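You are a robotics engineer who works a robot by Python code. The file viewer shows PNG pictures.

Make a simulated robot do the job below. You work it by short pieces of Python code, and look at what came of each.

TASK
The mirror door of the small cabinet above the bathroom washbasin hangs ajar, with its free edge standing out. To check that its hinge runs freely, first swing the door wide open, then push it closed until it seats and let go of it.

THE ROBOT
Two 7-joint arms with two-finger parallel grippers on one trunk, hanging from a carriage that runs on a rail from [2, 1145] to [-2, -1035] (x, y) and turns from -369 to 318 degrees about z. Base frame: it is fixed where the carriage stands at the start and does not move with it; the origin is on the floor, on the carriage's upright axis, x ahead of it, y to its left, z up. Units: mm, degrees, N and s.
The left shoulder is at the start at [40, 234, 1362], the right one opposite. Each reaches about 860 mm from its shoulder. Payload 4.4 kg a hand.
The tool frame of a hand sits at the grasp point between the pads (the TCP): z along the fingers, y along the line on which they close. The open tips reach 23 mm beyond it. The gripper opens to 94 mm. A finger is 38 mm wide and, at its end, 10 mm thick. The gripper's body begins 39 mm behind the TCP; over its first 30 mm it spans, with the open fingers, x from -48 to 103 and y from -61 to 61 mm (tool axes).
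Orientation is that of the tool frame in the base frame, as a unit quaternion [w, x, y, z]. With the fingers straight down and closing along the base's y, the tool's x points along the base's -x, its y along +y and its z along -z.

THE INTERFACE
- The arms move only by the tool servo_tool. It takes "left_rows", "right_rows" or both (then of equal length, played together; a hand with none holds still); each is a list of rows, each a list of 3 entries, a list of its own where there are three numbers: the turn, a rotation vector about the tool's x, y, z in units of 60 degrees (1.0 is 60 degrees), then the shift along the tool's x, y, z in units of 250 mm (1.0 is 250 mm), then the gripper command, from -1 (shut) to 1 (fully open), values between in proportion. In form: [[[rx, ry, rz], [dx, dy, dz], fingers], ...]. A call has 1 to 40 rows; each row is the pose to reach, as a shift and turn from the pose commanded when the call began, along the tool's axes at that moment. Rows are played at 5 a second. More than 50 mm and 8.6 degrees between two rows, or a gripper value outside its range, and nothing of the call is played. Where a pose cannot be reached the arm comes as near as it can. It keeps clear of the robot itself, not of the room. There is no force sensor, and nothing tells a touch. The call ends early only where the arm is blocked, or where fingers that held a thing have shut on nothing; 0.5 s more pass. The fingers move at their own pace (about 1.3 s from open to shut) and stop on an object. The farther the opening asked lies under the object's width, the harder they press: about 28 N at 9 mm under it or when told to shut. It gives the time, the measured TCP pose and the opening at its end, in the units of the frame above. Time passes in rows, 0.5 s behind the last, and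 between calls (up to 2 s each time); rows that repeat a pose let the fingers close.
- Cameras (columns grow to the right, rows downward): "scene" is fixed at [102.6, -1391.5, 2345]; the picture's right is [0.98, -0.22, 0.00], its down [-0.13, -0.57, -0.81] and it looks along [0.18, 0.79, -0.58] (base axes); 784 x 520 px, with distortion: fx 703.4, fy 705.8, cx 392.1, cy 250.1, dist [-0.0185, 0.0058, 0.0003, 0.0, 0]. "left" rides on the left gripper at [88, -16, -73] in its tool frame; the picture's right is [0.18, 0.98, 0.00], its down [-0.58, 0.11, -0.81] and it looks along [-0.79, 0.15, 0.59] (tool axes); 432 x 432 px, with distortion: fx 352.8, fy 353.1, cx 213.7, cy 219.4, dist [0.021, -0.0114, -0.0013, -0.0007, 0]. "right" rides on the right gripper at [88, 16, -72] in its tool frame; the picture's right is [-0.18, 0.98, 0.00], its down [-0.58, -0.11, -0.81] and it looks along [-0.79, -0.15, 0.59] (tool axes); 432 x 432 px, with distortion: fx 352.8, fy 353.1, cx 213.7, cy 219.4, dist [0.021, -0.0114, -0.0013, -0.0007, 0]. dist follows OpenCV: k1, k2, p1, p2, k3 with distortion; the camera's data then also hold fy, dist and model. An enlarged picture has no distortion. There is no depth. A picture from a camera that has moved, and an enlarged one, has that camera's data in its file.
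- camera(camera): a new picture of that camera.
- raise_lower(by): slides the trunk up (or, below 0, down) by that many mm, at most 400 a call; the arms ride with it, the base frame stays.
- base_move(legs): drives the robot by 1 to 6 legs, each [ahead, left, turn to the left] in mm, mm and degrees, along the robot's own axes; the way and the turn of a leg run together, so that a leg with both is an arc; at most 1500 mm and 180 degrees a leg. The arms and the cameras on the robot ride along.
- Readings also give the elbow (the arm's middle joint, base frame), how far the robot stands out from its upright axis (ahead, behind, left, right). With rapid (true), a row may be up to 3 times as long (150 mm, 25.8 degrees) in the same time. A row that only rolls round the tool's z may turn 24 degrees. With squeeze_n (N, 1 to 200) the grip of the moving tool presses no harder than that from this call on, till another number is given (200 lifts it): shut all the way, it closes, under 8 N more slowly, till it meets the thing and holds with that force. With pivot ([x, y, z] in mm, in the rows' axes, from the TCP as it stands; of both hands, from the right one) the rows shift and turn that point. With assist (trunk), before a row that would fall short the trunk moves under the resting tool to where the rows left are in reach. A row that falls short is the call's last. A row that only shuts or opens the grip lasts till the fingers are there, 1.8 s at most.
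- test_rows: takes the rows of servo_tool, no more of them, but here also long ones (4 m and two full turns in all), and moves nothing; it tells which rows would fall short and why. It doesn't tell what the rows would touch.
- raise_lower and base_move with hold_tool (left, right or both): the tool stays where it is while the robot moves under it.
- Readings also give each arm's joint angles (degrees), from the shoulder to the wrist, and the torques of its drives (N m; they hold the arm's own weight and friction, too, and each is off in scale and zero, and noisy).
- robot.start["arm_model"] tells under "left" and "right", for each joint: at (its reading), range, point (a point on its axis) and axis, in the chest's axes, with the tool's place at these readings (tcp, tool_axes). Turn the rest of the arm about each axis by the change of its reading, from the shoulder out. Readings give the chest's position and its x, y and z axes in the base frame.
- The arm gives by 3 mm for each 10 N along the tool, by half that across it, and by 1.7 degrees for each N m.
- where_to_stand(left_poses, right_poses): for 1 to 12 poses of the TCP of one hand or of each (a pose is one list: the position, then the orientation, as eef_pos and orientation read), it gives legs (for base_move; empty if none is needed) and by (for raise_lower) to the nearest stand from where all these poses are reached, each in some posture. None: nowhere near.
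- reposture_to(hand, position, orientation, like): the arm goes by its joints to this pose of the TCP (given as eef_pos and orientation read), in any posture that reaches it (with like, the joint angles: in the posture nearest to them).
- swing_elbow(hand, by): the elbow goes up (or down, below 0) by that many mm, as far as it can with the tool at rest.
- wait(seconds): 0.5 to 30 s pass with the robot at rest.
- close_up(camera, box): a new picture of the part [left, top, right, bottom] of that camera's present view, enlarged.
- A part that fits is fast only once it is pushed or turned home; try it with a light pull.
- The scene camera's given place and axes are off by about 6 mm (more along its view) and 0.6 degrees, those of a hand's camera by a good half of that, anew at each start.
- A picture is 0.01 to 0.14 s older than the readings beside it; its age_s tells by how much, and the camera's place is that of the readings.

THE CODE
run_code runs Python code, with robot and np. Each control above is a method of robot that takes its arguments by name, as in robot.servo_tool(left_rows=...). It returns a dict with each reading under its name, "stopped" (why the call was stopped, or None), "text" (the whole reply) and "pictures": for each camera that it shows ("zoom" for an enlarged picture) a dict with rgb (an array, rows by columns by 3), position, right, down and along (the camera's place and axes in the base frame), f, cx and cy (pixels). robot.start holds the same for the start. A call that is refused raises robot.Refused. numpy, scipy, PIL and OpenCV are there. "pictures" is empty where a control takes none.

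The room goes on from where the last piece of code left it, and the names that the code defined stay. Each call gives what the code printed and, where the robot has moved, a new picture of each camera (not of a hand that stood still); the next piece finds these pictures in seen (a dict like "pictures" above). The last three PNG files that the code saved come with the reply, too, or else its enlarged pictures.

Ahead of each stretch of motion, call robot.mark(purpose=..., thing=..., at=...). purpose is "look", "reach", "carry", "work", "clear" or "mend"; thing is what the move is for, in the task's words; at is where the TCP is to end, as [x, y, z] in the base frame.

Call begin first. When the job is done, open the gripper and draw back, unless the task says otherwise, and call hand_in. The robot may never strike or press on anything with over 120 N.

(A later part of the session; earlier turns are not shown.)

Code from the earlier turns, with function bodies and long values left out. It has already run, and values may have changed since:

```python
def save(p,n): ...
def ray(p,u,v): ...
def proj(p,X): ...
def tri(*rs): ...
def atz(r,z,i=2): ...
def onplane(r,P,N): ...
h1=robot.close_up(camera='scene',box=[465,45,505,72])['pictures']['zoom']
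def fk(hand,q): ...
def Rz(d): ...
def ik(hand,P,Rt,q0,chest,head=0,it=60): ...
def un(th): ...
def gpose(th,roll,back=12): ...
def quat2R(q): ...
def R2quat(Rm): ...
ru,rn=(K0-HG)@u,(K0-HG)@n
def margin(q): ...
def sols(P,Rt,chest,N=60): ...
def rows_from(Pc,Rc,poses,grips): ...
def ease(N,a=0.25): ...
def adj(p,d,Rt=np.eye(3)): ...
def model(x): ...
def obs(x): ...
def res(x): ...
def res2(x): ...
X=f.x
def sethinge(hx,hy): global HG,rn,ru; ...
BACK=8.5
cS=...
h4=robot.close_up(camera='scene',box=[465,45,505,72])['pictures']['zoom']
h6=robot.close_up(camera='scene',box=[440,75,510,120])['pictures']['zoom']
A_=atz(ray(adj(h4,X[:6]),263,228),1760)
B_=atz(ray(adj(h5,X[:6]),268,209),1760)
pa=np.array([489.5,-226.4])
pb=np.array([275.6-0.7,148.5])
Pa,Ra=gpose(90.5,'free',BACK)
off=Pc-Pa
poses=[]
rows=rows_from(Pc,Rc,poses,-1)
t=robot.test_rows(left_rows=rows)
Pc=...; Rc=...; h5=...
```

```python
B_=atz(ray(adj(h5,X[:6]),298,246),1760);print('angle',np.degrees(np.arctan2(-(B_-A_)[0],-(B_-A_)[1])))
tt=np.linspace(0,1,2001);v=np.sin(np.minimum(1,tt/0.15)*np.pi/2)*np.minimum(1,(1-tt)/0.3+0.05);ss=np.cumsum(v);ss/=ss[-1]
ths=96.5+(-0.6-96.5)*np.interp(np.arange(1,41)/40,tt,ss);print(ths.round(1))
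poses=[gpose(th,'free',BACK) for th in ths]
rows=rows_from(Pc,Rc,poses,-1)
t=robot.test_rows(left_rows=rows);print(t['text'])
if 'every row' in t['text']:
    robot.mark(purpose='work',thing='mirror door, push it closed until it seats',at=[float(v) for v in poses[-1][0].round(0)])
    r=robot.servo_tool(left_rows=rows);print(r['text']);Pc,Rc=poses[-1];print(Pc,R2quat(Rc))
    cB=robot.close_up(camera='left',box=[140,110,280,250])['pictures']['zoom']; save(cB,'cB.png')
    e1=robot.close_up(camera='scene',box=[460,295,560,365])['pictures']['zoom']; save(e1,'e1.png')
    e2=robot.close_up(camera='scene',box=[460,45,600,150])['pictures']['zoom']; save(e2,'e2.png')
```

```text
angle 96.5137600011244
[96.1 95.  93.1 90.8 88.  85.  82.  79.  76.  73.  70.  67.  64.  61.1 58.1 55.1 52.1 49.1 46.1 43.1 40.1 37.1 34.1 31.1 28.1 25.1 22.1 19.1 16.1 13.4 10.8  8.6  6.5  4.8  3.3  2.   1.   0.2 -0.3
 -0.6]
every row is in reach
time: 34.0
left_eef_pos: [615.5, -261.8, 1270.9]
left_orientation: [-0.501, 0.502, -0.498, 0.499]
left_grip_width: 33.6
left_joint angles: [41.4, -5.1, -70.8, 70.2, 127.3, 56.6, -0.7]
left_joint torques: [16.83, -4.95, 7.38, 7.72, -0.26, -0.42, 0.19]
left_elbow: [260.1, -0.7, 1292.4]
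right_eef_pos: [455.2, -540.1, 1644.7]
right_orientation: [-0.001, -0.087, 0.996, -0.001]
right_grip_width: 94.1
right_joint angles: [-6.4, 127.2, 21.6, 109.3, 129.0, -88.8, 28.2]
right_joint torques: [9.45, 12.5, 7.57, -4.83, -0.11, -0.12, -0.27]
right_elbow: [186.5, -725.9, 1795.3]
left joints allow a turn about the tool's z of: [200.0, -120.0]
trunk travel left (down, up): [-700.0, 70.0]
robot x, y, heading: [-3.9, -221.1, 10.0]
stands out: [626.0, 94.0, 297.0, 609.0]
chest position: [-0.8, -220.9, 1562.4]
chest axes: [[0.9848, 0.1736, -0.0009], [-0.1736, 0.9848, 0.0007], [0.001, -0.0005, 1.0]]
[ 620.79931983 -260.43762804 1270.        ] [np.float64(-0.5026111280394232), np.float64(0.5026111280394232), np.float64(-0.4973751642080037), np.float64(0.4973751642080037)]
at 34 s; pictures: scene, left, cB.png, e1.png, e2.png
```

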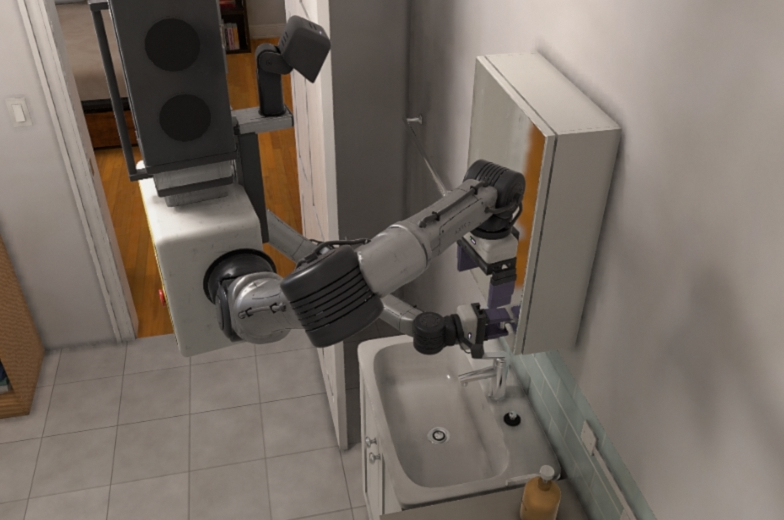

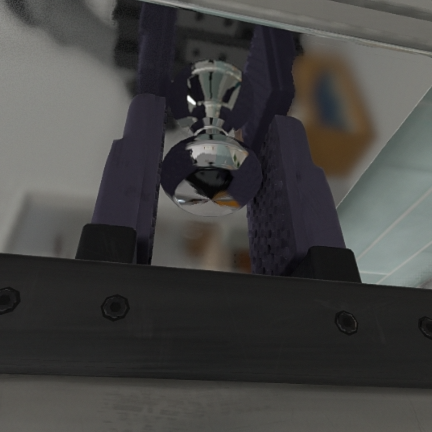

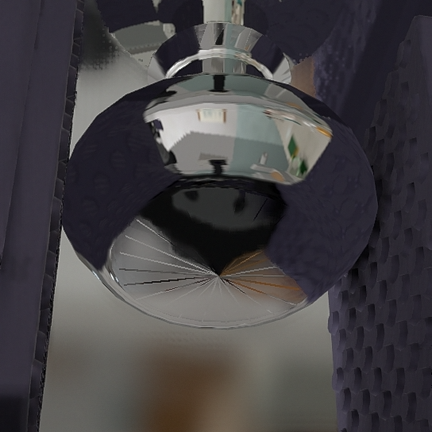

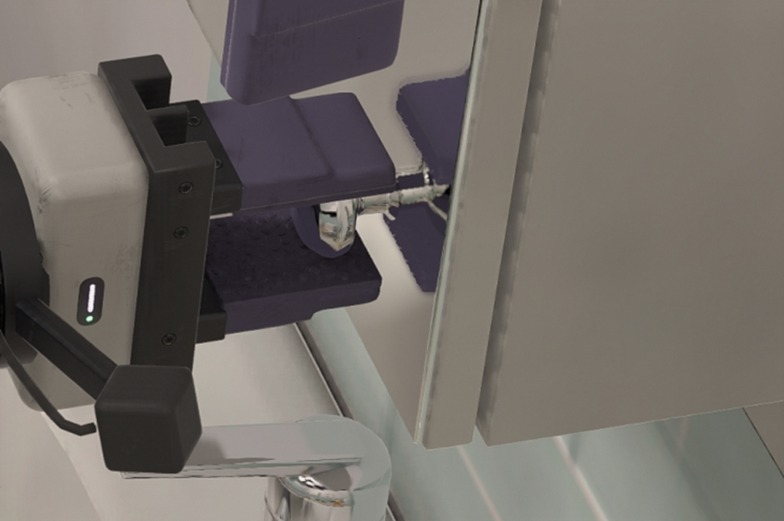

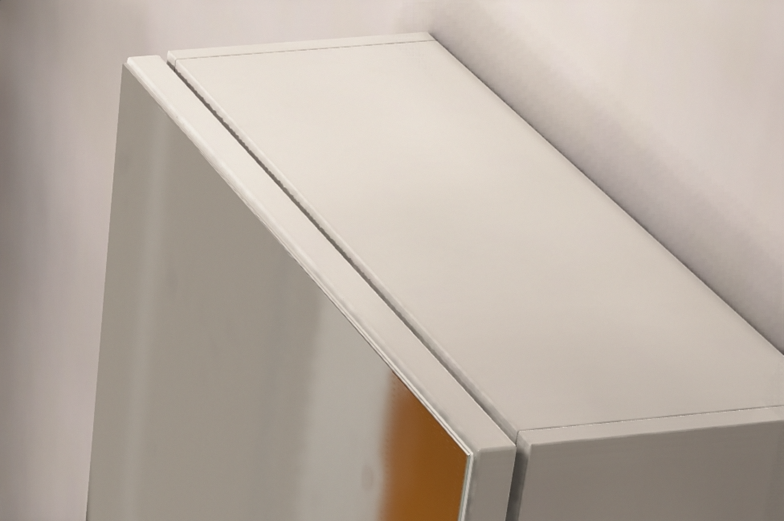

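```python
f1=robot.close_up(camera='scene',box=[465,45,505,72])['pictures']['zoom']; save(f1,'f1.png')
f2=robot.close_up(camera='scene',box=[532,120,572,147])['pictures']['zoom']; save(f2,'f2.png')
```

```text
at 34 s; pictures: f1.png, f2.png
```

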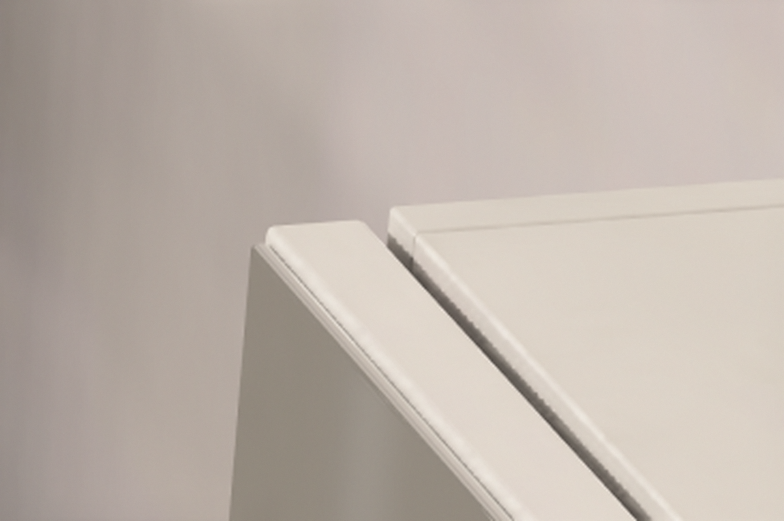

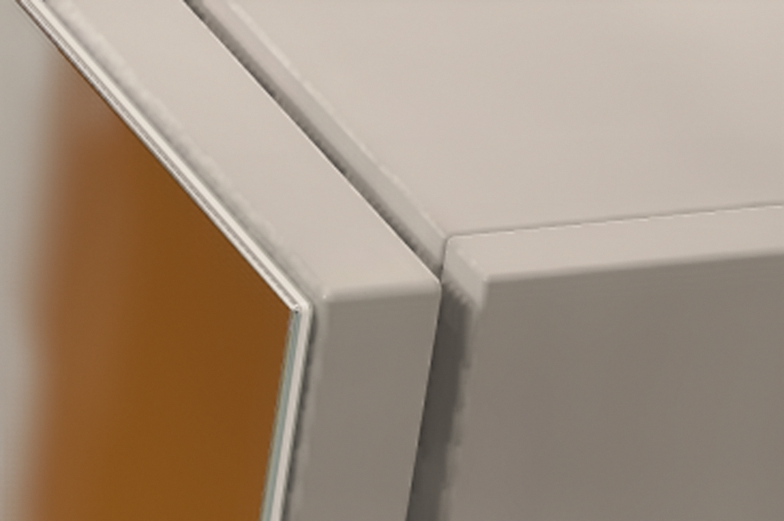

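```python
F1,F2=adj(f1,X[:6]),adj(f2,X[:6])
print('hinge: door',atz(ray(F1,362,221),1760),atz(ray(F1,638,520),1760),'cab',atz(ray(F1,392,208),1761),atz(ray(F1,415,235),1761))
print('free: door',atz(ray(F2,440,286),1760),atz(ray(F2,183,0),1760),'cab',atz(ray(F2,485,280),1761),atz(ray(F2,447,238),1761))
```

```text
hinge: door [ 665.2  111.  1760. ] [ 665.5  -11.  1760. ] cab [ 670.6  112.8 1761. ] [ 670.3  101.2 1761. ]
free: door [ 664.6 -305.4 1760. ] [ 665.2 -222.6 1760. ] cab [ 669.6 -306.8 1761. ] [ 669.7 -295.2 1761. ]
at 34 s; pictures: none, as the robot has not moved
```

```python
Pe=Pc-Rc[:,2]*130
poses=[(Pc,Rc)]+[(Pc+(Pe-Pc)*s,Rc) for s in ease(8,0.35)]
rows=rows_from(Pc,Rc,poses,[0.3]+[1]*8)
t=robot.test_rows(left_rows=rows);print(t['text'])
if 'every row' in t['text']:
    robot.mark(purpose='clear',thing='knob of the mirror door',at=[float(v) for v in Pe.round(0)])
    r=robot.servo_tool(left_rows=rows);print(r['text']);Pc=Pe
    f3=robot.close_up(camera='scene',box=[532,120,572,147])['pictures']['zoom']; save(f3,'f3.png')
    f4=robot.close_up(camera='scene',box=[340,30,660,520])['pictures']['zoom']; save(f4,'f4.png')
```

```text
every row is in reach
time: 36.9
left_eef_pos: [488.3, -262.3, 1269.5]
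left_orientation: [-0.501, 0.502, -0.498, 0.499]
left_grip_width: 93.3
left_joint angles: [31.0, 2.2, -76.3, 94.6, 124.3, 70.0, -9.7]
left_joint torques: [12.24, -4.66, 6.69, 10.55, -0.47, -0.1, 0.28]
left_elbow: [201.3, 34.8, 1246.5]
right_eef_pos: [454.9, -541.9, 1645.2]
right_orientation: [0.0, -0.087, 0.996, -0.001]
right_grip_width: 94.1
right_joint angles: [-6.4, 127.2, 21.7, 109.2, 129.0, -88.9, 28.2]
right_joint torques: [9.44, 13.23, 7.82, -4.94, -0.11, -0.1, -0.25]
right_elbow: [186.5, -725.9, 1795.3]
left joints allow a turn about the tool's z of: [200.0, -160.0]
trunk travel left (down, up): [-700.0, 70.0]
robot x, y, heading: [-3.9, -221.2, 10.0]
stands out: [501.0, 94.0, 299.0, 610.0]
chest position: [-0.5, -221.1, 1561.9]
chest axes: [[0.9849, 0.1734, 0.0001], [-0.1734, 0.9849, 0.0], [-0.0001, 0.0, 1.0]]
at 37 s; pictures: scene, left, f3.png, f4.png
```

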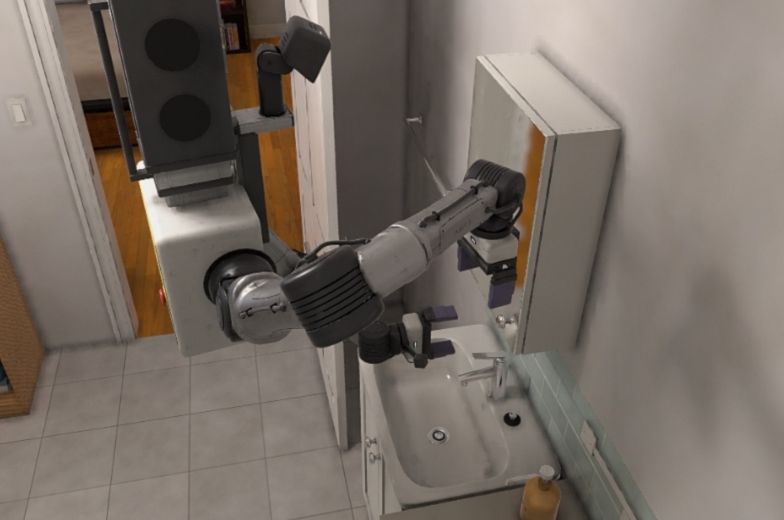

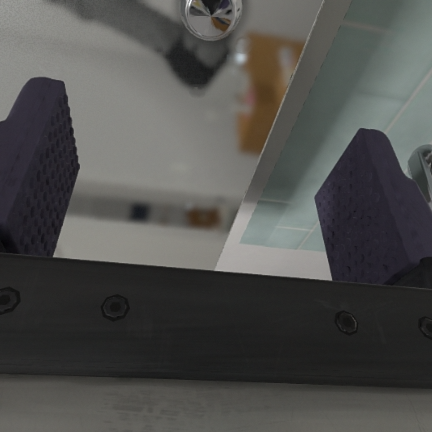

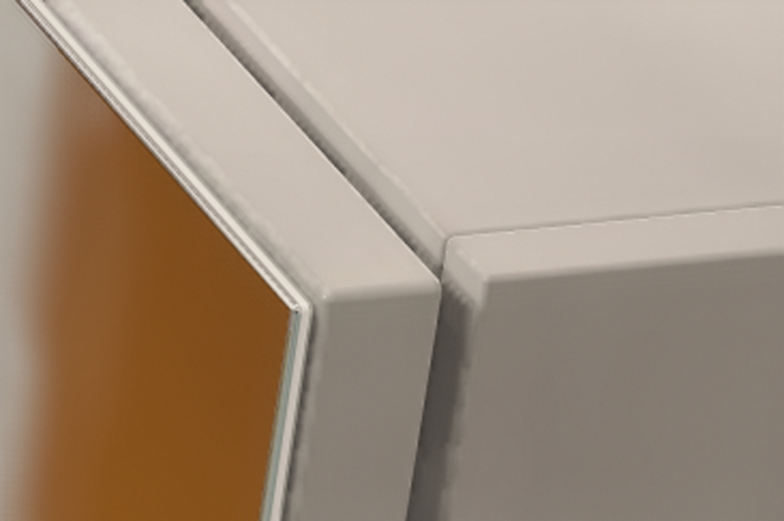

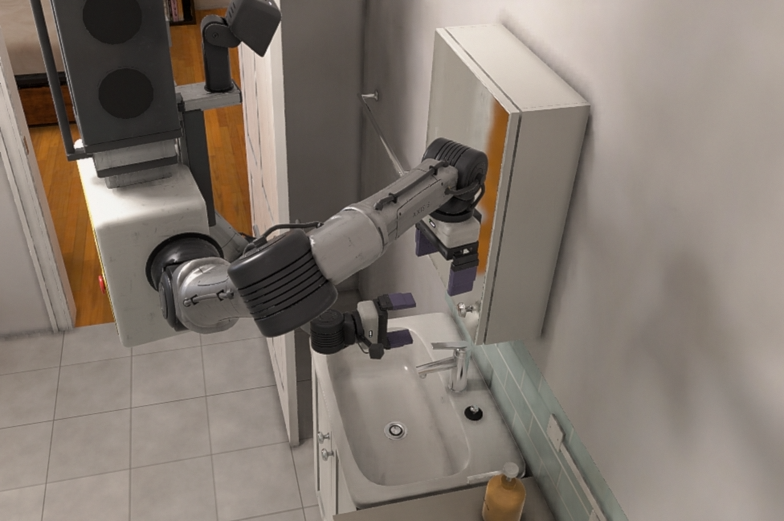

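Request:
hand_in()

```text
Handed in.
```

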